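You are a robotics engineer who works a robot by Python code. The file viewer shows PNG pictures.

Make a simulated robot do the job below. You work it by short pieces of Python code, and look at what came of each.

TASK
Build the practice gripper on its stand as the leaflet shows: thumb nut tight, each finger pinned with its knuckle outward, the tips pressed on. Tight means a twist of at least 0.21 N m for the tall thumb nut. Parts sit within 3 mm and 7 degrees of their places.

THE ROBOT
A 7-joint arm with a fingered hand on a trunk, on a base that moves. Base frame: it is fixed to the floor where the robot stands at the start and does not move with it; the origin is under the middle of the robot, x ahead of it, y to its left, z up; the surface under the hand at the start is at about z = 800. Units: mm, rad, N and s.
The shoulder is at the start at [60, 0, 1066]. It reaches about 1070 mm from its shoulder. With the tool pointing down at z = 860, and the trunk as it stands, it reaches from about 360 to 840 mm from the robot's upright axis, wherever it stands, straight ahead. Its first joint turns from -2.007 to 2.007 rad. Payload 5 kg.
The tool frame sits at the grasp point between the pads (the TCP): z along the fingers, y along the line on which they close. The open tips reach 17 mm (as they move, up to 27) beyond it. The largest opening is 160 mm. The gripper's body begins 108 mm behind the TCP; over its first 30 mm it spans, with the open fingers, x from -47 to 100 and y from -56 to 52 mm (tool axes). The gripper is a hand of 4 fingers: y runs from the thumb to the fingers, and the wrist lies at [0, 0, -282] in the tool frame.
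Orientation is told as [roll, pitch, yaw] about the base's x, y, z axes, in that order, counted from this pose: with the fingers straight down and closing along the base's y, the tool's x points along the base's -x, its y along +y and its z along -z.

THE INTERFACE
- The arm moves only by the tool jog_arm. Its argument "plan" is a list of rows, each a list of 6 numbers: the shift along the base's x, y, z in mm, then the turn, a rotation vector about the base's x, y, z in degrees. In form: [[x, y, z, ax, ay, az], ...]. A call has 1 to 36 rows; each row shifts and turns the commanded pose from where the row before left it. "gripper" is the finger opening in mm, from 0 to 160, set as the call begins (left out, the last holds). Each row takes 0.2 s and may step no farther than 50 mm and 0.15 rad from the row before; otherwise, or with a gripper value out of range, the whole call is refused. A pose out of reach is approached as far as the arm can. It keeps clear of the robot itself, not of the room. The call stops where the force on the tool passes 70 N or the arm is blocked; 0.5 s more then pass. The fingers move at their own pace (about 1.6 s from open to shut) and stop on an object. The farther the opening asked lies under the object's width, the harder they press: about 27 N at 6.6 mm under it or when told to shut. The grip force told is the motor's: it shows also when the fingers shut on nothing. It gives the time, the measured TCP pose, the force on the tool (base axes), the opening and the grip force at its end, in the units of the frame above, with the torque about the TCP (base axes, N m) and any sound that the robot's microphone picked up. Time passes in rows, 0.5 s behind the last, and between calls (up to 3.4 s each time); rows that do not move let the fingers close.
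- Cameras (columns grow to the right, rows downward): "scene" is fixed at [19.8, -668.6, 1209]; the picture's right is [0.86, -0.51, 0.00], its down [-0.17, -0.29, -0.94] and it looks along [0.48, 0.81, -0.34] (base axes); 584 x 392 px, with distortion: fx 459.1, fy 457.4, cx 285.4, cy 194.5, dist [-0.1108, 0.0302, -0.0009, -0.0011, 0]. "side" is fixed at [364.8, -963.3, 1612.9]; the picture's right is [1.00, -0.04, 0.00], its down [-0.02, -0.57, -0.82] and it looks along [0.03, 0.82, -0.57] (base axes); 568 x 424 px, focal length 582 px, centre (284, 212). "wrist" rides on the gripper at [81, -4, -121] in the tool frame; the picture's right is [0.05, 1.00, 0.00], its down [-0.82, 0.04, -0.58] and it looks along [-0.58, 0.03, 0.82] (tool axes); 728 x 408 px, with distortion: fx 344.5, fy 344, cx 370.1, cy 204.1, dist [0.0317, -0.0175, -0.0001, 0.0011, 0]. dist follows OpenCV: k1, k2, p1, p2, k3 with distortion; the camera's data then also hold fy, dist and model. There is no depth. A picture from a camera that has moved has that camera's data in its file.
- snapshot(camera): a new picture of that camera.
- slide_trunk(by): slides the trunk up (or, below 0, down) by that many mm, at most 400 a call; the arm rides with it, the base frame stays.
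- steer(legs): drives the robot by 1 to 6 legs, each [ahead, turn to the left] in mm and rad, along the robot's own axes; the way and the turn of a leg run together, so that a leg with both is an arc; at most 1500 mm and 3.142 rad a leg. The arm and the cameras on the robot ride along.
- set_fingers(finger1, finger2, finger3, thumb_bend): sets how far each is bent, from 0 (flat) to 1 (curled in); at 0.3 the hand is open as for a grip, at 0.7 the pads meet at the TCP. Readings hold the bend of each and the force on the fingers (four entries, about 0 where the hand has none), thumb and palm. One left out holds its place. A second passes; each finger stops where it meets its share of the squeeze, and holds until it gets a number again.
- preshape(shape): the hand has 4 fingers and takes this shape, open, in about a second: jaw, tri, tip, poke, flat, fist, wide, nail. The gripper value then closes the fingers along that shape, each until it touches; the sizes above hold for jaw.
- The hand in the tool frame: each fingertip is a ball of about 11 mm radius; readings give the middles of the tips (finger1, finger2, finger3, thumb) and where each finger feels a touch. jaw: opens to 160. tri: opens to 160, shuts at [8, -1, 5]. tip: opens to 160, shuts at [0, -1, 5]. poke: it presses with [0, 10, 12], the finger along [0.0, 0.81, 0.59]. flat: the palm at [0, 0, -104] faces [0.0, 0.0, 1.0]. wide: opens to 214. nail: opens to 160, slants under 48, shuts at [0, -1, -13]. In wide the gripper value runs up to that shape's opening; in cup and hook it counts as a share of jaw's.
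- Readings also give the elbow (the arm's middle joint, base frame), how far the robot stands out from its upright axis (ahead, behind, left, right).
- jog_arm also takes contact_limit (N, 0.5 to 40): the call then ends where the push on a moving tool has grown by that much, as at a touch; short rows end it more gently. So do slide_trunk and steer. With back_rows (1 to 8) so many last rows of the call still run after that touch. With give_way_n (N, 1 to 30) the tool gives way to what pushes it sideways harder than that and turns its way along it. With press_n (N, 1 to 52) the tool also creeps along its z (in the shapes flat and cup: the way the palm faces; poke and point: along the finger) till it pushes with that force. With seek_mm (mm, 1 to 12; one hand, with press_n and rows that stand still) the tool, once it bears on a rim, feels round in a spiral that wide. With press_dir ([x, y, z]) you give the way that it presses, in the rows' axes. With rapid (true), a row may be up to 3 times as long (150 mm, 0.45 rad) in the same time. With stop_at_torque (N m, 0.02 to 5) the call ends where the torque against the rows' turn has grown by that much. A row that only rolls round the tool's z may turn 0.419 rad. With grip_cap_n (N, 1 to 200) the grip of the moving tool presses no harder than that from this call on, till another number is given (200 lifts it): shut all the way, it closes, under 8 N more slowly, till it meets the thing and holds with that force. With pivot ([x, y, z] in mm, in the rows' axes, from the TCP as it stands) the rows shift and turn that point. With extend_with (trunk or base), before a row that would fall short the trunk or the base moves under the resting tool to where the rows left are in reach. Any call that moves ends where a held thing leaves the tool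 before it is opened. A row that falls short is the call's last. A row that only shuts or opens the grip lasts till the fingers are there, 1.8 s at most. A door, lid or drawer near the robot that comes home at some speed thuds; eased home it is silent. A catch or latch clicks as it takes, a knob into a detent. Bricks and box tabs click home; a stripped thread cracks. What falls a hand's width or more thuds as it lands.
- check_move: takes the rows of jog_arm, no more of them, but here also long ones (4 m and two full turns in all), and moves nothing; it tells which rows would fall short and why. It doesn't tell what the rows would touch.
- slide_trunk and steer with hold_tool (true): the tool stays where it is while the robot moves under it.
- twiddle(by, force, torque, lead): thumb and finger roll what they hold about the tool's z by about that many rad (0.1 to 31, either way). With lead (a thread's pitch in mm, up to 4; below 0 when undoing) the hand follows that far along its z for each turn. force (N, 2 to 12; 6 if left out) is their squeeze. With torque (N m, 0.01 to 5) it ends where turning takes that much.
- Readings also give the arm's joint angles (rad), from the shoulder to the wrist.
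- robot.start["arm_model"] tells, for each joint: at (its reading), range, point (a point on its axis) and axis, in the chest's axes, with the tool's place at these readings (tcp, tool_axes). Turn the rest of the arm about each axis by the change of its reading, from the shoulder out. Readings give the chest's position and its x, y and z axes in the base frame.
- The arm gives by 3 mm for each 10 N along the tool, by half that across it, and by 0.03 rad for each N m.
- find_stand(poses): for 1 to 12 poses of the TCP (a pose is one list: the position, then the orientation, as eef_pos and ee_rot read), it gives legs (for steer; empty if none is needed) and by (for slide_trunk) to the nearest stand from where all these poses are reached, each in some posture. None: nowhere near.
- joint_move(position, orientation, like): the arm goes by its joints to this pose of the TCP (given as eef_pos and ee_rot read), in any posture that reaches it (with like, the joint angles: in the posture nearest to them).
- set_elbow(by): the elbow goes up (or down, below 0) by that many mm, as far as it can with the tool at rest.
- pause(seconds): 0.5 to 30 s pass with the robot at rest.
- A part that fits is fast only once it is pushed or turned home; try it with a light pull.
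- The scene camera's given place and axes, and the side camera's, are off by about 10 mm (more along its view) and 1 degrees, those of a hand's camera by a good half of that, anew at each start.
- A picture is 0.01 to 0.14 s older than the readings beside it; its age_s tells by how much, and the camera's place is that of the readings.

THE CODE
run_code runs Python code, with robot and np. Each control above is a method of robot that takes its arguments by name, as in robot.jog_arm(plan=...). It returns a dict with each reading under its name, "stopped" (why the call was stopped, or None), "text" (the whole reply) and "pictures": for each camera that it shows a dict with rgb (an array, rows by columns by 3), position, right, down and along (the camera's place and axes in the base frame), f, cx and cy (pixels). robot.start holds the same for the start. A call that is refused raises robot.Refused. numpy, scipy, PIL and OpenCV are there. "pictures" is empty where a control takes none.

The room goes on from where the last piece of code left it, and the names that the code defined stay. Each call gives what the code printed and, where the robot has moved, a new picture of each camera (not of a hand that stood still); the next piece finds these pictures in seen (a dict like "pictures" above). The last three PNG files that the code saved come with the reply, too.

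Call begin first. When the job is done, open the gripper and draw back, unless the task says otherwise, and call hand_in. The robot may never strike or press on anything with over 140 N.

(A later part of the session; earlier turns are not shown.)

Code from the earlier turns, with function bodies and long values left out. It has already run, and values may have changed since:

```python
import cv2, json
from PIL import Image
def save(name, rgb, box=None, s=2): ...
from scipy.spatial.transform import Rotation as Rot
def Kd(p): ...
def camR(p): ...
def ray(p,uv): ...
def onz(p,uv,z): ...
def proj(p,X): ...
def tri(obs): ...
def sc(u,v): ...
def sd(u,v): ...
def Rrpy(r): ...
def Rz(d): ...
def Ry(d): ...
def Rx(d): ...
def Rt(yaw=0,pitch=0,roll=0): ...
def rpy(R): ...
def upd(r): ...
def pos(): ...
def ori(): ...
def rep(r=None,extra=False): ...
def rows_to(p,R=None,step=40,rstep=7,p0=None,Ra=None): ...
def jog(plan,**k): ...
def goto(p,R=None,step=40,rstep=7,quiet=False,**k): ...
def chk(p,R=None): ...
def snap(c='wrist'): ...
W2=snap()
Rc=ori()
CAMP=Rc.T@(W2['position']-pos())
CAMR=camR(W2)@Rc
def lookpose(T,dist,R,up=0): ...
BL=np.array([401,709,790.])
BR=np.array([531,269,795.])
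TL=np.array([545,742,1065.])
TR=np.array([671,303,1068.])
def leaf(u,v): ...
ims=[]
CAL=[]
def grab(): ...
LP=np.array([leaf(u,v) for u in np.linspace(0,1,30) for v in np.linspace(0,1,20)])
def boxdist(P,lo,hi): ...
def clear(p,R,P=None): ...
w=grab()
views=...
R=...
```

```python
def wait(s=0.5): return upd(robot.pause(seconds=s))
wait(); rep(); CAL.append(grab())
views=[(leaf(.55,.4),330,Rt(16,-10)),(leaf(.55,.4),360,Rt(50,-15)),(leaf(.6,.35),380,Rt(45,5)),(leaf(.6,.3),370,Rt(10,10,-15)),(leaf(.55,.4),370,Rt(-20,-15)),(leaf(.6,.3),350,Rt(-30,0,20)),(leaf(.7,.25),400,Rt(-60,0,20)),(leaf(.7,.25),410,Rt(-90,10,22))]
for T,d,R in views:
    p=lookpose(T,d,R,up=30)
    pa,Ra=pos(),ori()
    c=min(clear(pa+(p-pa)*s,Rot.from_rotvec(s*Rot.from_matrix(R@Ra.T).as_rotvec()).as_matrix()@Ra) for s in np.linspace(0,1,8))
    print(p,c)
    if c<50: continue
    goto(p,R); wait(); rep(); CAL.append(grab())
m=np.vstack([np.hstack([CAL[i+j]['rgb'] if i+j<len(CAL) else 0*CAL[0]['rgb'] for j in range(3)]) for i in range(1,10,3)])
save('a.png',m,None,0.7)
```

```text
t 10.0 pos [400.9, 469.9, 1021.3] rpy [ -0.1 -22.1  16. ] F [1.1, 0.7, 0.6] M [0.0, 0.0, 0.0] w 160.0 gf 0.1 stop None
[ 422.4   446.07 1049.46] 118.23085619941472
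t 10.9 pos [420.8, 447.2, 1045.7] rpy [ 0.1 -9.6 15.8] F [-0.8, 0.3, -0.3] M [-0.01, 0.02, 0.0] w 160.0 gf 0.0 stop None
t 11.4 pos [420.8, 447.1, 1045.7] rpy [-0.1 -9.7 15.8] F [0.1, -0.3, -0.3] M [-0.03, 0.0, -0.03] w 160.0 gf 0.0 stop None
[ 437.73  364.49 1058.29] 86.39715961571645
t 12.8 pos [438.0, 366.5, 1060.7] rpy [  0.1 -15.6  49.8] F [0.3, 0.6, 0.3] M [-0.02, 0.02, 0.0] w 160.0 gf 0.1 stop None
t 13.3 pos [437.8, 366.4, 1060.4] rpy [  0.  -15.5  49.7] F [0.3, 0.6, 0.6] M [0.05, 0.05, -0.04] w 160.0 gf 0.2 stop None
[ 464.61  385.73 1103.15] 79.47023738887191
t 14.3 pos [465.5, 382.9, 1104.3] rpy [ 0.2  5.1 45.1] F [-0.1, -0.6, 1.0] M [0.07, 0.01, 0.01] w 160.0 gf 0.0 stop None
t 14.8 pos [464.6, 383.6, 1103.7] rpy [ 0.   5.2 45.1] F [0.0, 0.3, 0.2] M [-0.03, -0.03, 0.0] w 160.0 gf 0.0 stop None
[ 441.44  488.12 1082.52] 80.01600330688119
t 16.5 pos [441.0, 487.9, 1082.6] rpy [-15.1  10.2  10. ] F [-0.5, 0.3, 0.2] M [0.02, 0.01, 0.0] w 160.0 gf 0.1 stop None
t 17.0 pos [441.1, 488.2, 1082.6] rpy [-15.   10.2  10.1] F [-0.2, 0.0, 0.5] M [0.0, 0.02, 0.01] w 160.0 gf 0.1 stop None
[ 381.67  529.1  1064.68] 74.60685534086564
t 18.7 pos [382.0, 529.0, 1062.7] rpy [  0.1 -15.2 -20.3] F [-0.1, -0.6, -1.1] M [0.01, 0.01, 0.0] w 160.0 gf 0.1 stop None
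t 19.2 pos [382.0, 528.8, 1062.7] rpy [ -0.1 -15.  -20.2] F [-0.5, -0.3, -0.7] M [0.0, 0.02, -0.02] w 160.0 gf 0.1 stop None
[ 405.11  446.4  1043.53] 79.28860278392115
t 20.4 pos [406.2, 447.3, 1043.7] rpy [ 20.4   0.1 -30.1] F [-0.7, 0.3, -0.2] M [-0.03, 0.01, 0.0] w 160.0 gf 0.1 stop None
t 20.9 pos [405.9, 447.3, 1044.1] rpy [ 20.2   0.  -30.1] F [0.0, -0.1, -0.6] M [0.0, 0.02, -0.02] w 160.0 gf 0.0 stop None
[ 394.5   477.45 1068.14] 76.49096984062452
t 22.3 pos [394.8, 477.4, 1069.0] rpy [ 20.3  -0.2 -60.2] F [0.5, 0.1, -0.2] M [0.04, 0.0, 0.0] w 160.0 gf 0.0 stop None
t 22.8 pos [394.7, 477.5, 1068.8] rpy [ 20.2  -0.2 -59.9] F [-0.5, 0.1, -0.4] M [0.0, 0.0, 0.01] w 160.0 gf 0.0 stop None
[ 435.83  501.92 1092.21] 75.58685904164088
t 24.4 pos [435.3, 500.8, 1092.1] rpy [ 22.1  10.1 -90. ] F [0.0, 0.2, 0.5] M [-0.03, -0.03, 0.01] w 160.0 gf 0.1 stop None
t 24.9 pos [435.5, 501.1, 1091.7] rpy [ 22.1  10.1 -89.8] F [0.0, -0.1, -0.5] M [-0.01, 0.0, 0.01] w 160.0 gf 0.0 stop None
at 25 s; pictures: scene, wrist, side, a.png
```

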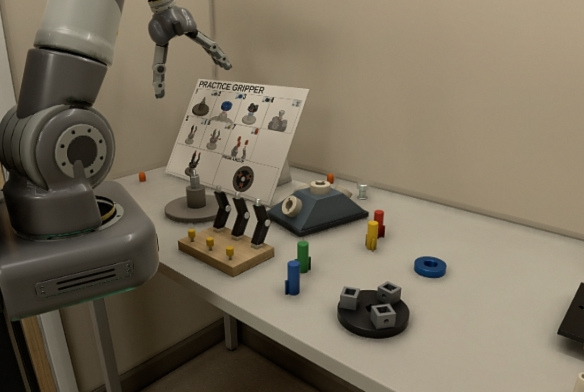

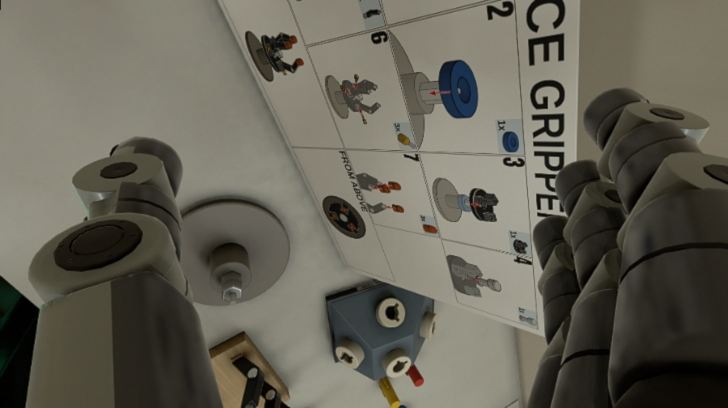

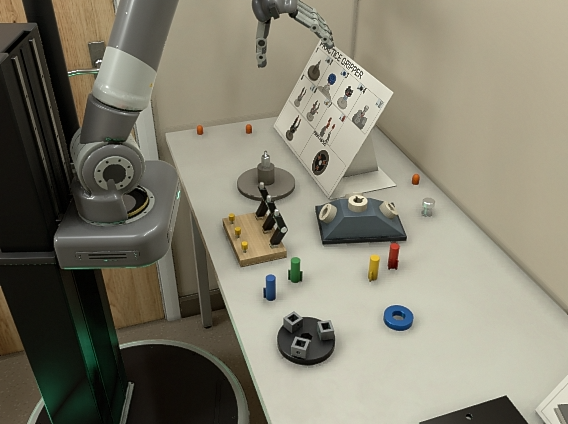

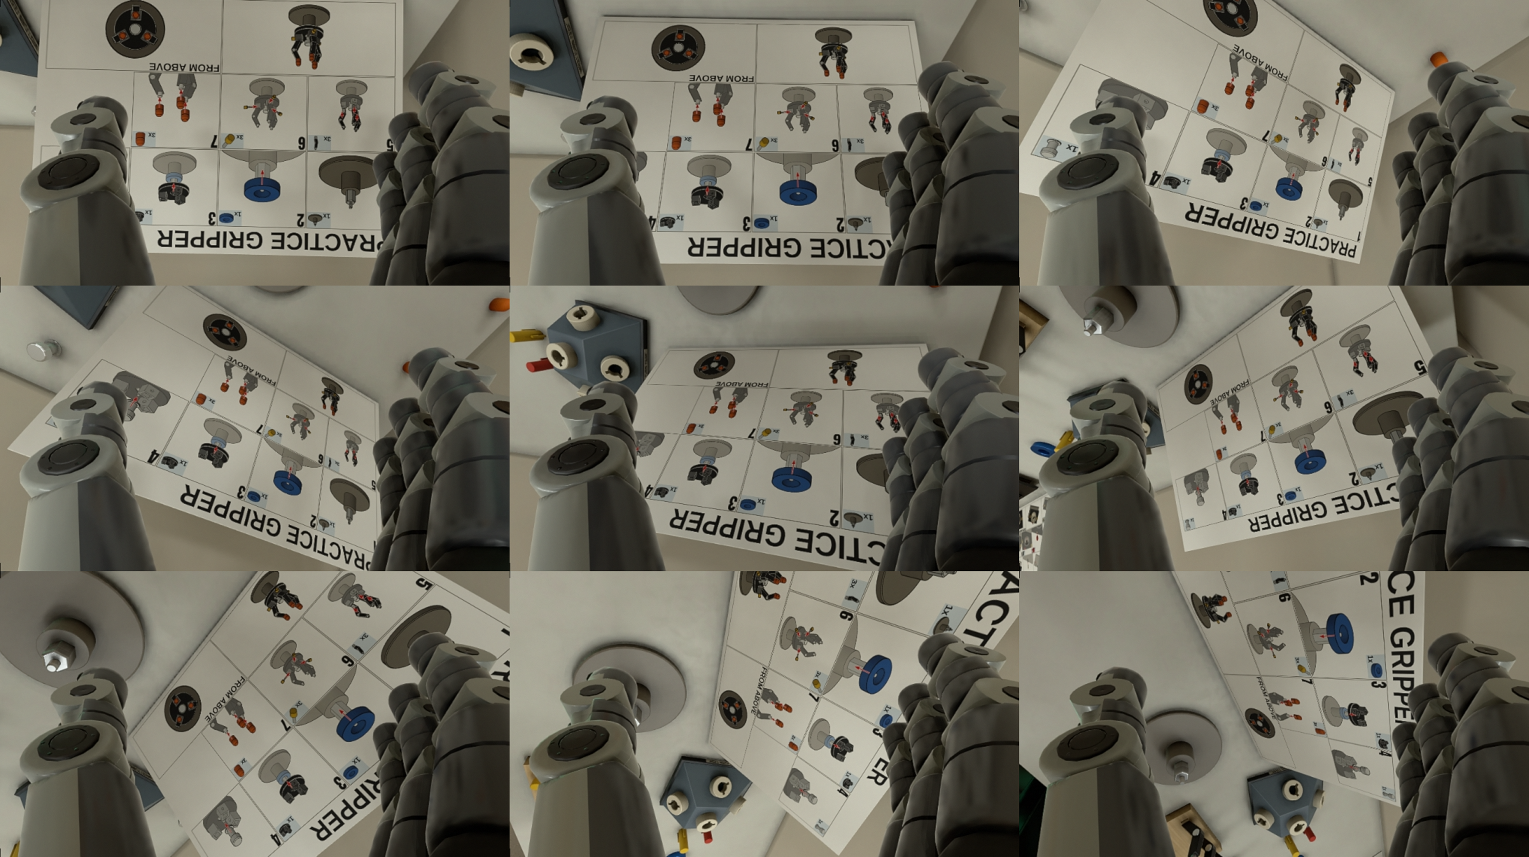

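```python
for w in CAL: print(w['tR'].T@(w['position']-w['tp']), np.degrees(Rot.from_matrix(camR(w)@w['tR']@CAMR.T).as_rotvec()), w['age_s'])
from scipy.optimize import least_squares
eu=(BR-BL+TR-TL);eu/=np.linalg.norm(eu); ev=TL-BL+TR-BR; ev-=eu*(ev@eu); ev/=np.linalg.norm(ev)
handmask=np.ones((408,728),np.uint8)*255
cv2.fillPoly(handmask,[np.array([[0,408],[20,240],[65,165],[110,128],[190,135],[195,290],[235,408]]),np.array([[520,408],[525,215],[548,160],[580,80],[728,80],[728,408]])],0)
def rect(w,O,eu,ev,s=1.2,W=480,H=330):
    U,V=np.meshgrid(np.arange(int(W*s))/s,np.arange(int(H*s))/s)
    X=O+U[...,None]*eu+V[...,None]*ev
    uv=proj(w,X.reshape(-1,3)).reshape(U.shape+(2,)).astype(np.float32)
    g=cv2.cvtColor(w['rgb'],cv2.COLOR_RGB2GRAY)
    return cv2.remap(g,uv[...,0],uv[...,1],cv2.INTER_CUBIC),cv2.remap(handmask,uv[...,0],uv[...,1],cv2.INTER_NEAREST),uv
RE=[rect(w,BL,eu,ev) for w in CAL]
ref=1
g0,m0,uv0=RE[ref]
pts=cv2.goodFeaturesToTrack(g0,150,0.02,12,mask=cv2.erode(m0,np.ones((25,25),np.uint8)),blockSize=7).reshape(-1,2).astype(int)
OBS=[]
h=11;sr=22
for j,(x,y) in enumerate(pts):
    if min(x,y)<h+sr+1 or x>g0.shape[1]-h-sr-2 or y>g0.shape[0]-h-sr-2: continue
    t=cv2.GaussianBlur(g0,(0,0),0.8)[y-h:y+h+1,x-h:x+h+1]
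    for i,(g,m,uv) in enumerate(RE):
        if i==0: continue
        c=cv2.matchTemplate(cv2.GaussianBlur(g,(0,0),0.8)[y-h-sr:y+h+sr+1,x-h-sr:x+h+sr+1],t,cv2.TM_CCOEFF_NORMED)
        b,a=np.unravel_index(c.argmax(),c.shape)
        if c.max()<0.9 or min(a,b)==0 or max(a,b)==2*sr: continue
        dx=0.5*(c[b,a-1]-c[b,a+1])/(c[b,a-1]-2*c[b,a]+c[b,a+1]); dy=0.5*(c[b-1,a]-c[b+1,a])/(c[b-1,a]-2*c[b,a]+c[b+1,a])
        xx,yy=x+a-sr+dx,y+b-sr+dy
        if m[int(yy)-h:int(yy)+h,int(xx)-h:int(xx)+h].min()==0: continue
        q=[float(cv2.getRectSubPix(np.ascontiguousarray(uv[...,k]),(1,1),(xx,yy))[0,0]) for k in (0,1)]
        OBS.append((j,i,*q))
OBS=np.array(OBS); print(len(OBS),np.bincount(OBS[:,1].astype(int)))
```

```text
[  81.28   -3.   -122.32] [-0.09  0.13 -0.04] 0.088
[  81.77   -4.12 -121.72] [-0.02 -0.03  0.07] 0.098
[  81.02   -4.09 -122.57] [-0.07 -0.11 -0.06] 0.108
[  80.73   -4.96 -121.85] [ 0.03 -0.27 -0.03] 0.098
[  80.93   -4.98 -123.46] [-0.05  0.   -0.06] 0.084
[  81.07   -4.12 -120.84] [ 0.05 -0.03  0.02] 0.094
[  80.74   -2.79 -123.32] [-0.05 -0.16 -0.06] 0.097
[  81.66   -2.78 -122.89] [-0.14 -0.14 -0.  ] 0.097
[  81.98   -4.24 -123.67] [-0.03 -0.16 -0.08] 0.097
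[  82.51   -2.7  -121.59] [ 0.06  0.15 -0.08] 0.097
787 [  0 137 119  41  60  52 122  96  78  82]
at 25 s; pictures: none, as the robot has not moved
```

```python
ids=[j for j in np.unique(OBS[:,0]) if (OBS[:,0]==j).sum()>=4]
O=OBS[np.isin(OBS[:,0],ids)]
J=np.searchsorted(ids,O[:,0]); I=O[:,1].astype(int)
K,dd=Kd(CAL[0])
N=cv2.undistortPoints(O[:,2:].reshape(-1,1,2).copy(),K,dd).reshape(-1,2)
def fit(mode):
    if mode=='cam':
        Cs=np.array([w['position'] for w in CAL]); Rs=np.array([camR(w) for w in CAL])
    else:
        Cs=np.array([w['tp']+w['tR']@CAMP for w in CAL]); Rs=np.array([CAMR@w['tR'].T for w in CAL])
    def solve(x):
        dR=Rot.from_rotvec(x[3:6]/1000).as_matrix()
        C=Cs+np.einsum('nji,j->ni',Rs,x[:3]); R=dR@Rs
        v=np.einsum('nji,nj->ni',R[I],np.c_[N,np.ones(len(N))]); v/=np.linalg.norm(v,axis=1)[:,None]
        M=np.eye(3)-v[:,:,None]*v[:,None,:]
        A=np.zeros((len(ids),3,3));b=np.zeros((len(ids),3))
        np.add.at(A,J,M);np.add.at(b,J,np.einsum('nij,nj->ni',M,C[I]))
        X=np.linalg.solve(A,b[...,None])[...,0]
        c=np.einsum('nij,nj->ni',R[I],X[J]-C[I])
        return (c[:,:2]/c[:,2:]-N)*344,X
    s=least_squares(lambda x:solve(x)[0].ravel(),np.zeros(6),loss='soft_l1',f_scale=0.3)
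    e,X=solve(s.x)
    print(mode,s.x,'rms0',np.sqrt((solve(np.zeros(6))[0]**2).mean()),'rms',np.sqrt((e**2).mean()),'med',np.median(abs(e)))
    print([np.median(e[I==i],0).round(2).tolist() for i in range(1,len(CAL))])
    return s.x,X
xc,Xc=fit('cam'); xt,Xt=fit('tcp')
```

```text
cam [ -0.14   5.97   9.74  -2.7    2.74 -10.76] rms0 2.7175101057563813 rms 1.370392264921427 med 0.44479057055883886
[[0.79, 0.54], [-0.59, 0.17], [-0.6, -1.02], [1.16, -0.24], [0.45, 0.47], [-0.43, -0.29], [-0.42, -0.03], [0.05, -0.17], [0.59, -0.03]]
tcp [-0.79  0.33  9.9  13.99 -4.36 -4.13] rms0 2.5309527067617013 rms 1.3399103758013542 med 0.2938339706184552
[[0.16, -0.15], [-0.69, 0.25], [0.18, -0.86], [0.15, 0.88], [0.51, -0.65], [0.1, 0.16], [0.72, -0.38], [-0.28, 0.28], [-0.16, -0.07]]
at 25 s; pictures: none, as the robot has not moved
```

```python
# averaged pose of tool from the two sources
def toolpose(w):
    Rb=camR(w).T@CAMR; pb=w['position']-Rb@CAMP
    R=Rot.from_matrix([Rb,w['tR']]).mean().as_matrix()
    return (w['position']-R@CAMP+w['tp'])/2,R
cp=np.array([w['tR'].T@(w['position']-w['tp']) for w in CAL]); CAMP=cp.mean(0)
CAMR=Rot.from_matrix([camR(w)@w['tR'] for w in CAL]).mean().as_matrix(); print(CAMP,CAMR)
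TP=[toolpose(w) for w in CAL]
nv=len(CAL)
def solveBA(x,keep=None):
    cP=CAMP+x[:3]; cR=Rot.from_rotvec(x[3:6]/1000).as_matrix()@CAMR
    y=x[6:].reshape(nv,6)
    Rs=np.array([Rot.from_rotvec(y[i,3:]/1000).as_matrix()@TP[i][1] for i in range(nv)])
    C=np.array([TP[i][0]+y[i,:3]+Rs[i]@cP for i in range(nv)]); R=np.array([cR@r.T for r in Rs])
    v=np.einsum('nji,nj->ni',R[I],np.c_[N,np.ones(len(N))]); v/=np.linalg.norm(v,axis=1)[:,None]
    M=(np.eye(3)-v[:,:,None]*v[:,None,:])*keep[:,None,None]
    A=np.zeros((len(ids),3,3))+1e-9*np.eye(3);b=np.zeros((len(ids),3))
    np.add.at(A,J,M);np.add.at(b,J,np.einsum('nij,nj->ni',M,C[I]))
    X=np.linalg.solve(A,b[...,None])[...,0]
    c=np.einsum('nij,nj->ni',R[I],X[J]-C[I])
    return (c[:,:2]/c[:,2:]-N)*344,X
def resBA(x,keep):
    e,X=solveBA(x,keep); y=x[6:].reshape(nv,6)
    return np.r_[(e*keep[:,None]).ravel()/0.3,x[:3]/5,x[3:6]/8,(y[:,:3]/0.45).ravel(),(y[:,3:]/1.2).ravel()]
keep=np.ones(len(N)); x=np.zeros(6+6*nv)
for thr in (3,1,0.5,0.4):
    s=least_squares(resBA,x,args=(keep,)); x=s.x
    e,X=solveBA(x,keep); keep=(np.linalg.norm(e,axis=1)<thr)*1.+1e-4
    print(x[:6],np.median(abs(e)),keep.sum())
print(np.sqrt(np.diag(np.linalg.inv(s.jac.T@s.jac)))[:6]); print(x[6:].reshape(nv,6))
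xBA=x.copy()
```

```text
[  81.37   -3.78 -122.42] [[ 0.05  1.    0.  ]
 [-0.82  0.04 -0.58]
 [-0.58  0.03  0.82]]
[-10.22  -4.21   6.35  -1.33 -12.4  -21.84] 0.17769295747155067 720.0752
[-5.56 -1.73  1.89  9.43 -5.41 -2.85] 0.04203490178102466 723.0752
[-5.56 -1.73  1.89  9.42 -5.41 -2.83] 0.042234671663394785 721.0752
[-5.55 -1.72  1.88  9.42 -5.37 -2.91] 0.042627871672146156 720.0752
[0.79 0.39 1.54 0.87 1.27 2.24]
[[ 0.    0.    0.   -0.    0.   -0.  ]
 [-0.16  0.72  0.39 -0.4  -0.44  0.36]
 [ 0.23 -0.42  0.23  0.06 -0.06 -0.93]
 [-0.05 -0.44 -0.22 -0.29  0.19 -0.2 ]
 [ 0.26  0.41 -0.13  0.02 -0.28  0.61]
 [-0.22 -0.02 -0.15  0.47  0.41 -0.33]
 [-0.11 -0.29 -0.23 -0.2  -0.37  0.2 ]
 [-0.12  0.19 -0.19  0.89  0.52 -0.02]
 [ 0.17 -0.36 -0.32 -0.17  0.12 -0.46]
 [-0.01  0.2   0.61 -0.68 -0.11  0.44]]
at 25 s; pictures: none, as the robot has not moved
```

```python
CP=CAMP+xBA[:3]; CR=Rot.from_rotvec(xBA[3:6]/1000).as_matrix()@CAMR
def fix(w):
    w=dict(w)
    if 'raw' not in w: w['raw']={k:w[k] for k in ('position','right','down','along')}
    w0=dict(w); w0.update(w['raw'])
    p,R=toolpose(w0); w['p']=p; w['R']=R
    w['position']=p+R@CP; M=CR@R.T; w['right'],w['down'],w['along']=M
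    return w
def look():
    wait(0.5); return fix(grab())
def pathclear(p,R):
    pa,Ra=pos(),ori()
    return min(clear(pa+(np.array(p)-pa)*s,Rot.from_rotvec(s*Rot.from_matrix(R@Ra.T).as_rotvec()).as_matrix()@Ra) for s in np.linspace(0,1,10))
def crop(w,X,half=60,s=6,draw=None,flip=False):
    u,v=proj(w,X)[0]; x0=int(u-half); y0=int(v-half)
    M=np.array([[s,0,-s*x0+(s-1)/2],[0,s,-s*y0+(s-1)/2]],float)
    im=cv2.warpAffine(w['rgb'],M,(int(2*half*s),int(2*half*s)),flags=cv2.INTER_CUBIC)
    if draw:
        for k,P in enumerate(draw):
            q=proj(w,P)*s+M[:,2]; col=[(255,0,0),(0,255,0),(0,200,255),(255,0,255),(255,255,0)][k%5]
            if len(q)==1: cv2.drawMarker(im,tuple(np.round(q[0]).astype(int).tolist()),col,cv2.MARKER_CROSS,10,1)
            else: cv2.polylines(im,[np.round(q*16).astype(np.int32)],False,col,1,cv2.LINE_AA,4)
    return im[::-1,::-1] if flip else im
def sv(name,ims,cols=3):
    ims=list(ims)
    while len(ims)%cols and len(ims)>cols: ims.append(0*ims[0])
    Image.fromarray(np.vstack([np.hstack(ims[i:i+cols]) for i in range(0,len(ims),cols)])).save(name)
def circ(c,r,n=48,a0=0):
    a=np.linspace(0,2*np.pi,n+1)+np.radians(a0); return np.array(c,float)+np.c_[r*np.cos(a),r*np.sin(a),0*a]
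def ortho(w,c,half=40,s=8,gain=1,grid=10):
    # top view on the plane z=c[2]; x to the right, y up
    t=(np.arange(int(2*half*s))+.5)/s-half
    U,V=np.meshgrid(t,-t); X=np.stack([c[0]+U,c[1]+V,c[2]+0*U],-1)
    uv=proj(w,X.reshape(-1,3)).reshape(U.shape+(2,)).astype(np.float32)
    im=cv2.remap(w['rgb'],uv[...,0],uv[...,1],cv2.INTER_CUBIC)
    im=np.clip(255*(im/255.)**(1/gain),0,255).astype(np.uint8)
    if grid:
        for a in np.arange(-(half//grid)*grid,half+.1,grid):
            for b in np.arange(-(half//grid)*grid,half+.1,grid):
                cv2.drawMarker(im,(int((a+half)*s),int((b+half)*s)),(255,0,0) if (a or b) else (0,255,0),cv2.MARKER_CROSS,5 if (a or b) else 11,1)
    return im
ST=np.array([371,347,870.])
VS=[]
goto([380,420,1090],Rt(-90,5))
for yaw,pit,d in [(-90,10,270),(-150,5,270),(-45,10,260),(0,15,260),(50,10,260)]:
    R=Rt(yaw,pit); p=lookpose(ST,d,R,up=25); c=pathclear(p,R); print(p,c)
    if c<30 or p[2]<965: continue
    goto(p,R); VS.append(look())
sv('a.png',[crop(w,ST,100,2.5) for w in VS])
```

```text
t 26.1 pos [377.4, 419.9, 1090.4] rpy [ -0.2   5.1 -90.1] F [0.2, -0.2, -0.8] M [0.0, -0.02, 0.03] w 160.0 gf 0.1 stop None
[367.84 380.64 990.1 ] 71.61721791125879
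t 27.1 pos [368.3, 383.3, 991.6] rpy [  0.1  10.  -89.8] F [0.3, 0.3, -0.1] M [0.0, 0.0, 0.0] w 160.0 gf 0.0 stop None
[407.5  371.73 986.71] 62.93443201919648
t 29.7 pos [408.7, 368.1, 984.9] rpy [   0.2    4.8 -150.6] F [0.3, 0.5, -0.1] M [0.0, -0.03, 0.03] w 160.0 gf 0.0 stop None
[348.2  365.74 981.06] 58.91644377019816
t 33.7 pos [348.3, 367.8, 981.9] rpy [ -0.2  10.  -44.7] F [2.0, -0.5, 0.2] M [-0.01, 0.03, 0.0] w 160.0 gf 0.0 stop None
[351.42 344.13 983.2 ] 82.63582180044594
t 36.1 pos [350.9, 344.0, 983.5] rpy [ 0.4 14.5  0.5] F [0.2, -1.2, -0.3] M [0.02, 0.01, 0.01] w 160.0 gf 0.1 stop None
[354.31 322.66 981.06] 125.89661134315425
t 38.6 pos [355.3, 322.9, 982.4] rpy [-0.2  9.6 49.8] F [0.5, -0.8, -0.9] M [0.02, 0.0, 0.01] w 160.0 gf 0.0 stop None
at 39 s; pictures: scene, wrist, side, a.png
```

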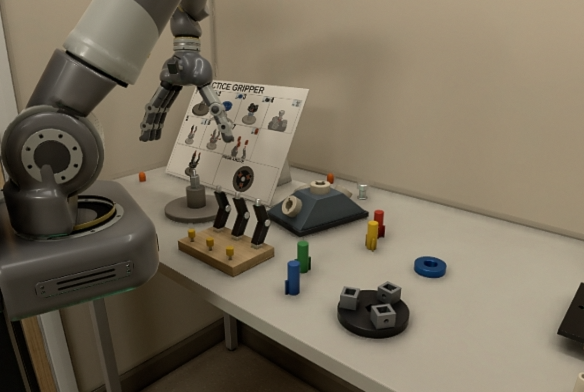

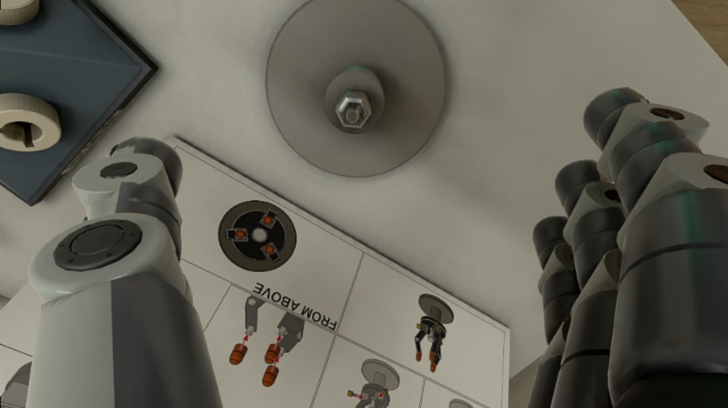

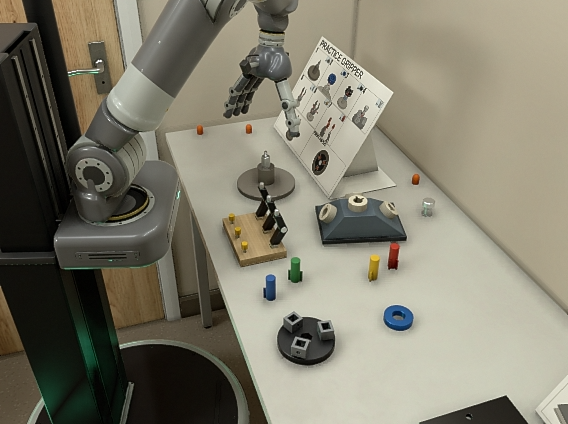

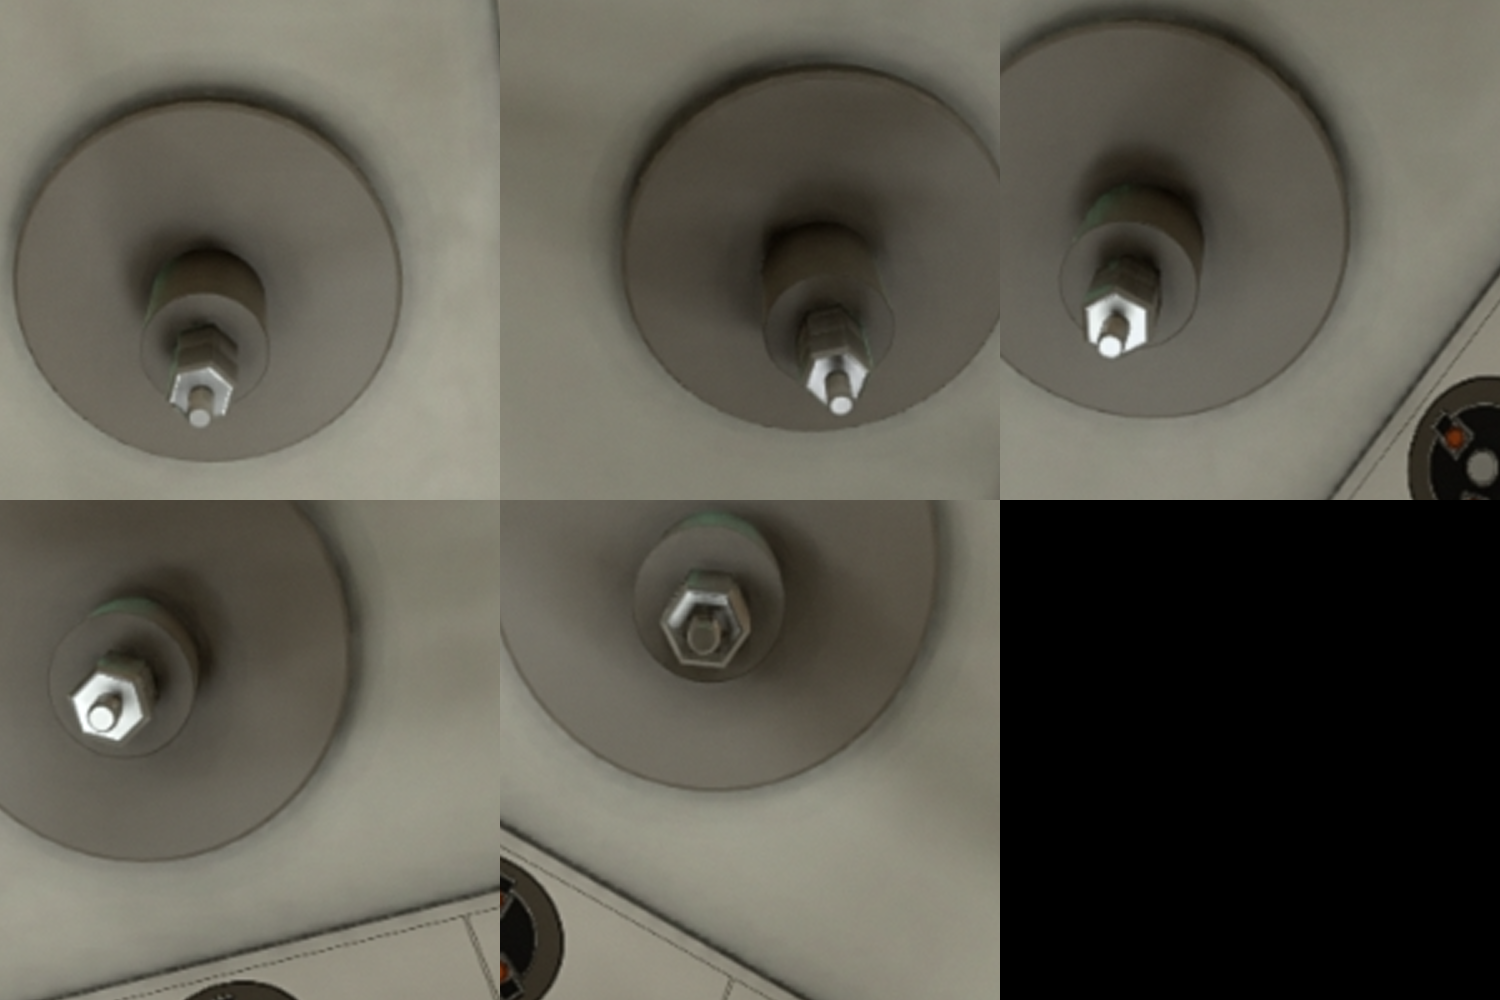

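```python
def uncrop(w,X,half,s,xy):
    u,v=proj(w,X)[0]; x0=int(u-half); y0=int(v-half)
    n=int(2*half*s)
    return np.array([x0+((xy[0]%n)-(s-1)/2)/s,y0+((xy[1]%n)-(s-1)/2)/s])
q=[(199,417),(841,405),(1109,346),(101,718),(704,637)]
X,e=tri([(w,uncrop(w,ST,100,2.5,a)) for w,a in zip(VS,q)]); print(X,e)
STUD=X
CALF=[fix(w) for w in CAL]
e,XL=solveBA(xBA,keep); XL=XL[np.bincount(J,keep)>3]
c0=XL.mean(0); nL=np.linalg.svd(XL-c0)[2][2]; print(c0,nL,np.std((XL-c0)@nL))
def onplane(w,uv,c,n):
    o,v=ray(w,uv); return o+v*((c-o)@n)/(v@n)
print(onplane(VS[-1],(177,136),c0,nL),onplane(VS[-1],(510,328),c0,nL),onplane(CALF[-1],(537,335),c0,nL),onplane(CALF[-1],(344,266),c0,nL))
sv('a.png',[ortho(w,STUD-[0,0,14],25,10,grid=5) for w in VS])
```

```text
[356.3  307.34 903.39] [array([-1. , -0.4]), array([-0.4, -0.2]), array([-0.3,  0.5]), array([0.2, 0.8]), array([-0.6, -0.2])]
[526.92 489.77 967.72] [-0.82 -0.27  0.5 ] 0.11771702587313905
[508.34 240.21 803.8 ] [380.08 636.56 804.6 ] [ 638.67  276.54 1037.62] [507.88 241.74 803.85]
at 39 s; pictures: a.png
```

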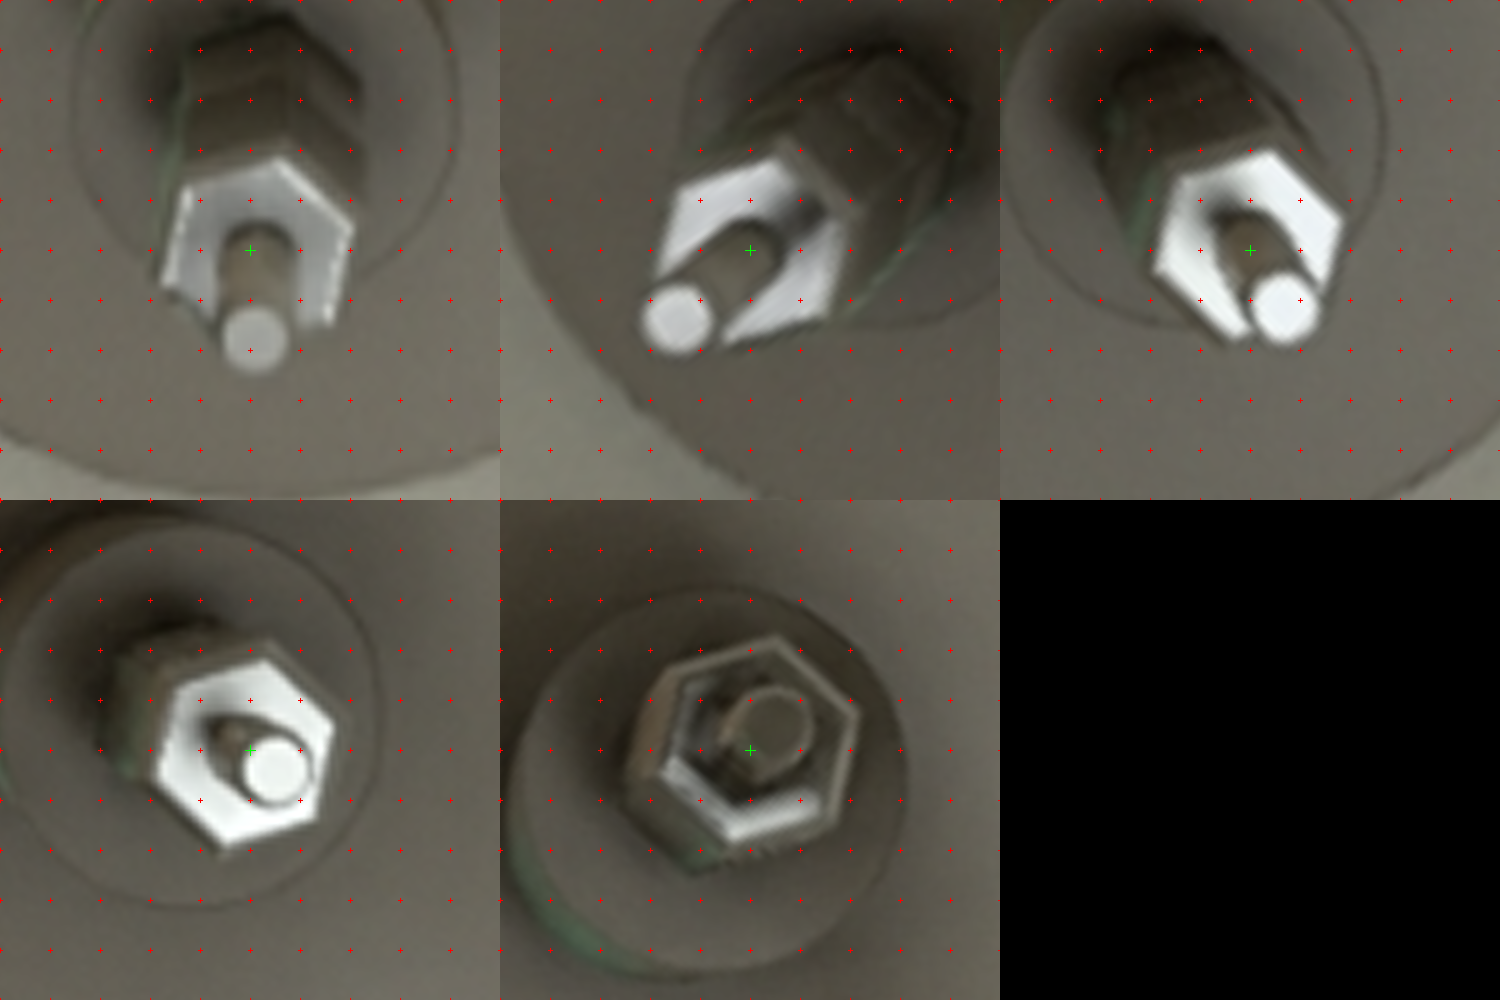

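```python
BL=np.array([380,637,804.]);BR=np.array([508,240,804.]);TR=np.array([639,277,1038.]);TL=BL+TR-BR
LP=np.array([leaf(u,v) for u in np.linspace(0,1,30) for v in np.linspace(0,1,20)])
RK=np.array([335,85,850.])
VR=[]
for yaw,pit,d in [(50,0,270),(10,5,270),(-40,0,270),(-90,-5,280),(-160,0,270)]:
    R=Rt(yaw,pit); p=lookpose(RK,d,R,up=30); c=pathclear(p,R); print(p,c)
    if c<30 or p[2]<960: continue
    goto(p,R); VR.append(look())
sv('a.png',[crop(w,RK,130,2) for w in VR])
```

```text
[305.18  44.87 965.32] 99.53076502420946
t 41.2 pos [306.6, 44.8, 965.1] rpy [ 0.1 -0.5 50.5] F [-0.1, 0.4, 1.0] M [-0.05, 0.0, 0.0] w 160.0 gf 0.0 stop None
[296.45  75.21 969.23] 232.8768336172263
t 43.4 pos [294.7, 75.4, 968.3] rpy [0.1 5.6 9.6] F [0.4, 0.3, 0.0] M [0.0, 0.01, 0.0] w 160.0 gf 0.0 stop None
[294.87 114.82 965.32] 160.96111621756063
t 45.8 pos [295.4, 114.1, 966.6] rpy [  0.1  -0.5 -40.2] F [-0.7, 1.1, -0.7] M [-0.03, -0.02, 0.03] w 160.0 gf 0.1 stop None
[331.75 151.22 968.16] 118.94178067737268
t 48.3 pos [332.3, 151.7, 969.1] rpy [  0.   -5.2 -90.4] F [-0.4, -0.5, -0.5] M [0.0, 0.02, -0.01] w 160.0 gf 0.0 stop None
[380.89 104.84 965.32] 119.16236045460784
t 51.4 pos [381.6, 105.8, 961.8] rpy [  -0.2   -0.1 -160.3] F [-0.4, -0.1, -0.8] M [0.0, 0.01, -0.01] w 160.0 gf 0.0 stop None
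at 52 s; pictures: scene, wrist, side, a.png
```

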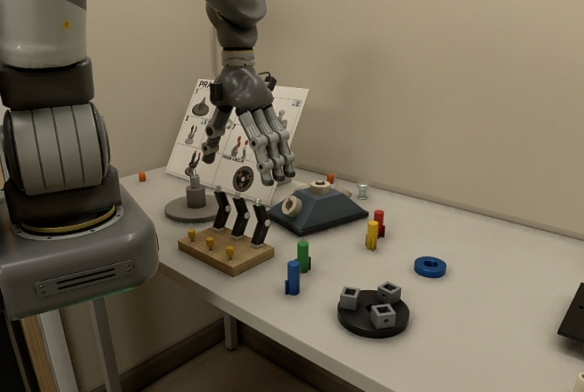

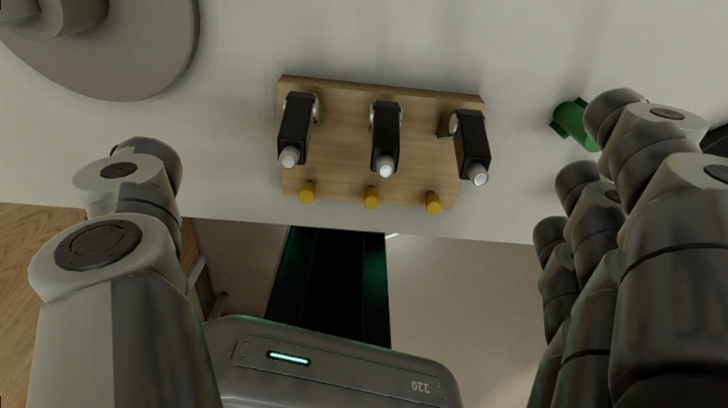

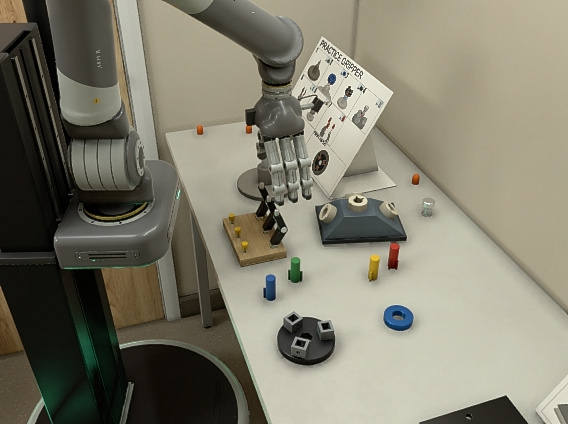

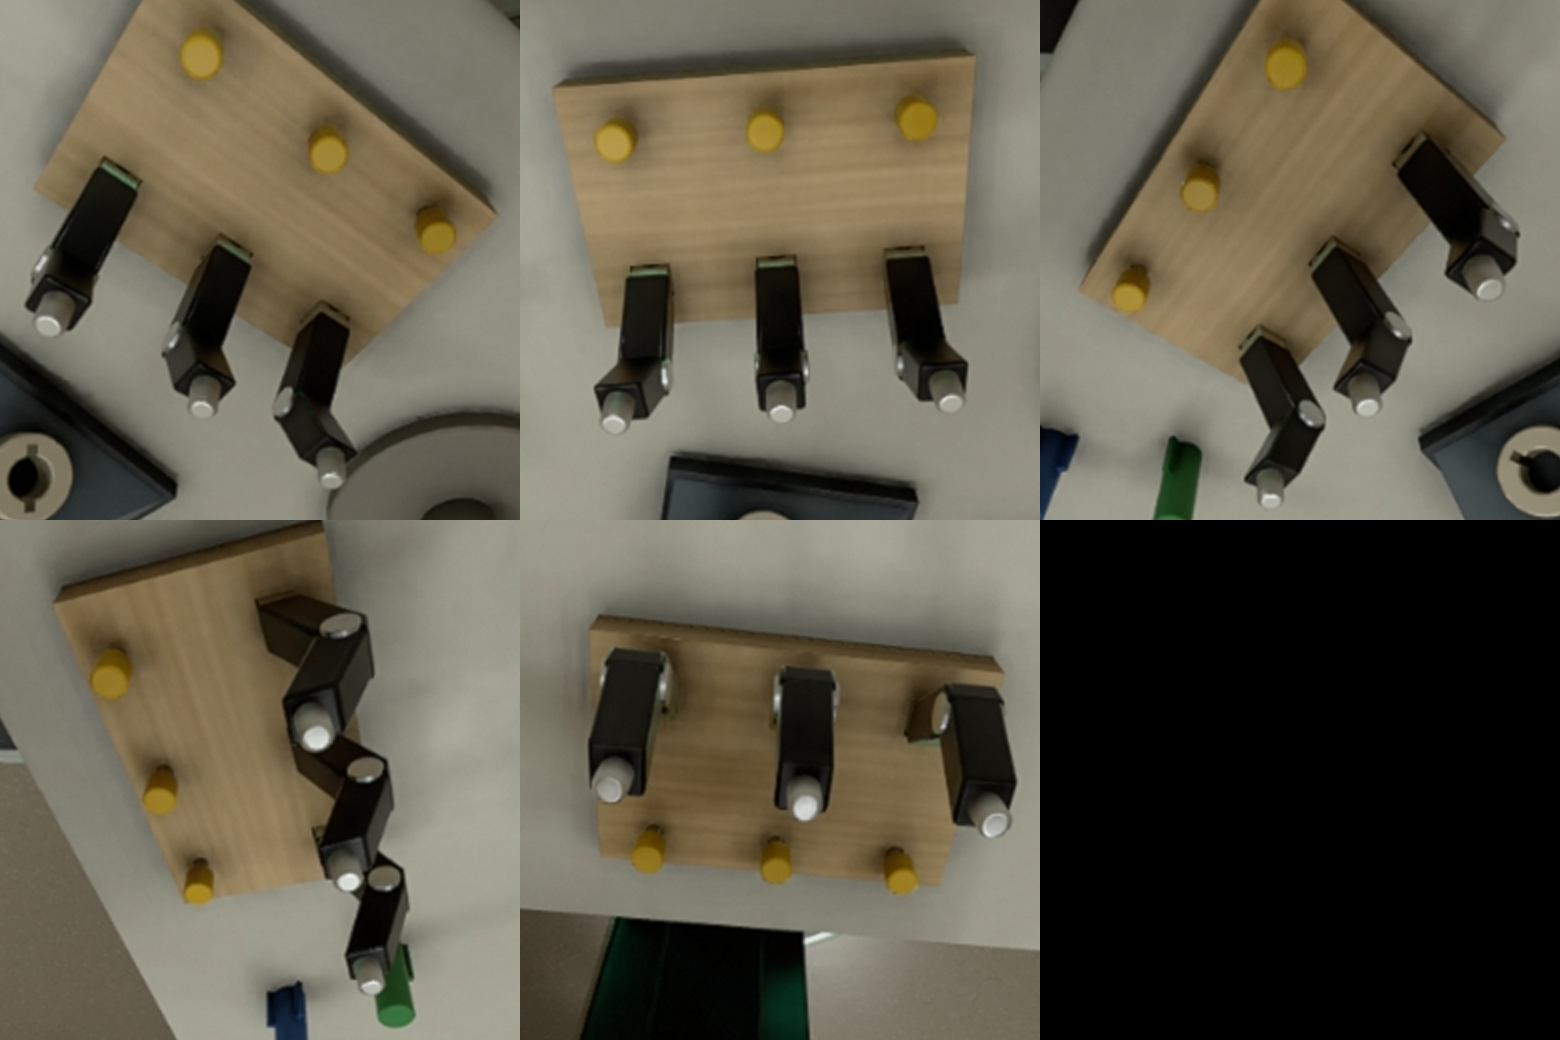

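```python
def T3(V,X,half,s,q):
    return tri([(w,uncrop(w,X,half,s,a)) for w,a in zip(V,q) if a is not None])
feat={'fS':[(48,322),(614,419),(1270,495),(371,981),(993,823)],'fM':[(202,404),(781,408),(1366,403),(348,879),(805,805)],'fN':[(331,475),(951,400),(1490,287),(316,736),(610,787)],
'pS':[(201,58),(615,144),(1130,297),(198,891),(902,879)],'pM':[(328,155),(765,133),(1200,194),(160,798),(776,869)],'pN':[(436,235),(917,121),(1286,68),(110,680),(648,857)],
'cSW':[None,(555,88),(1080,291),(185,903),(940,884)],'cNW':[(496,213),(975,57),None,(55,602),(600,856)],'cSE':[(34,188),(607,326),None,None,(1004,672)],'cNE':[None,(958,302),(1504,139),None,(590,629)],
'kN':[(283,401),(901,362),None,None,(663,690)],'kNn':[None,None,(1500,220),(340,626),None],'kMn':[None,(806,369),(1397,326),(365,769),(777,702)],'kSn':[None,(665,377),(1310,414),(384,878),(942,711)]}
FT={}
for k,q in feat.items():
    X,e=T3(VR,RK,130,2,q); FT[k]=X; print(k,X,np.array(e).tolist())
PL=np.array([430,-225,820.])
VP=[]
goto([400,-50,990],Rt(-160,0))
for yaw,pit,d in [(-160,10,260),(-90,10,250),(-30,10,250),(30,15,250)]:
    R=Rt(yaw,pit); p=lookpose(PL,d,R,up=20); print(p)
    goto(p,R); VP.append(look())
sv('a.png',[crop(w,PL,100,3.5) for w in VP],2)
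```

```text
fS [377.7   37.11 911.99] [[2.1, -0.5], [-0.6, 2.3], [-1.0, 0.2], [-1.3, 0.2], [0.2, -2.3]]
fM [361.87  89.52 912.23] [[1.3, 0.4], [-1.1, 2.5], [-1.4, -0.3], [-1.6, -0.9], [0.4, -1.4]]
fN [346.25 142.35 912.76] [[1.1, 1.1], [-1.2, 1.9], [-2.3, -0.8], [-1.0, -0.9], [0.2, -1.2]]
pS [308.07  16.66 842.5 ] [[1.2, 0.2], [-1.0, 1.6], [-1.0, -0.5], [-0.2, -0.1], [-0.1, -0.6]]
pM [292.25  69.04 842.43] [[1.1, 0.1], [-0.6, 1.5], [-1.0, -0.3], [-0.5, 0.1], [0.1, -0.9]]
pN [276.41 121.21 841.64] [[1.1, 0.6], [-0.8, 1.3], [-1.5, -0.6], [-0.1, -0.2], [0.2, -0.7]]
cSW [299.2  -11.28 821.09] [[-1.7, 2.4], [-1.2, -0.4], [-0.5, -0.6], [-1.2, -0.3]]
cNW [253.15 140.16 819.17] [[1.4, 0.7], [-1.0, 0.6], [-1.4, 0.3], [0.7, -1.2]]
cSE [397.23  17.45 819.34] [[1.2, -0.5], [-1.0, 0.9], [-0.4, -0.3]]
cNE [351.32 169.86 820.  ] [[-0.7, 1.3], [-1.0, -1.2], [-0.7, -0.1]]
kN [359.93 136.94 867.06] [[2.3, 0.9], [-1.9, 0.1], [0.7, -1.1]]
kNn [356.29 154.45 865.82] [[0.1, -0.5], [0.3, 0.5]]
kMn [370.76 102.77 867.84] [[-0.2, 0.7], [-0.6, -0.0], [-1.3, 0.9], [-1.2, -1.8]]
kSn [387.54  49.6  865.85] [[-0.0, 0.7], [-0.5, -0.1], [-0.5, -0.2], [-0.0, -0.4]]
t 53.1 pos [401.3, -48.4, 990.5] rpy [  -0.1    0.2 -160.1] F [-0.2, -0.3, 0.4] M [0.01, 0.05, -0.02] w 160.0 gf 0.1 stop None
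[ 460.8  -210.52  928.92]
t 54.5 pos [460.3, -210.4, 928.4] rpy [  -0.1    9.8 -159.6] F [1.5, 1.0, -0.1] M [-0.05, 0.03, 0.0] w 160.0 gf 0.1 stop None
[ 427.22 -195.37  919.88]
t 57.4 pos [425.7, -195.1, 919.4] rpy [  0.2   9.9 -90.3] F [1.3, 0.6, -0.1] M [0.01, 0.02, 0.01] w 160.0 gf 0.2 stop None
[ 402.95 -212.59  919.88]
t 60.0 pos [403.8, -212.3, 919.4] rpy [ -0.2  10.1 -29.7] F [0.2, -0.3, -0.5] M [0.03, -0.02, -0.02] w 160.0 gf 0.1 stop None
[ 413.37 -237.81  922.08]
t 62.7 pos [413.1, -238.1, 921.9] rpy [ 0.  15.2 30.1] F [0.3, 0.4, 0.6] M [-0.02, -0.01, 0.02] w 160.0 gf 0.1 stop None
at 63 s; pictures: scene, wrist, side, a.png
```

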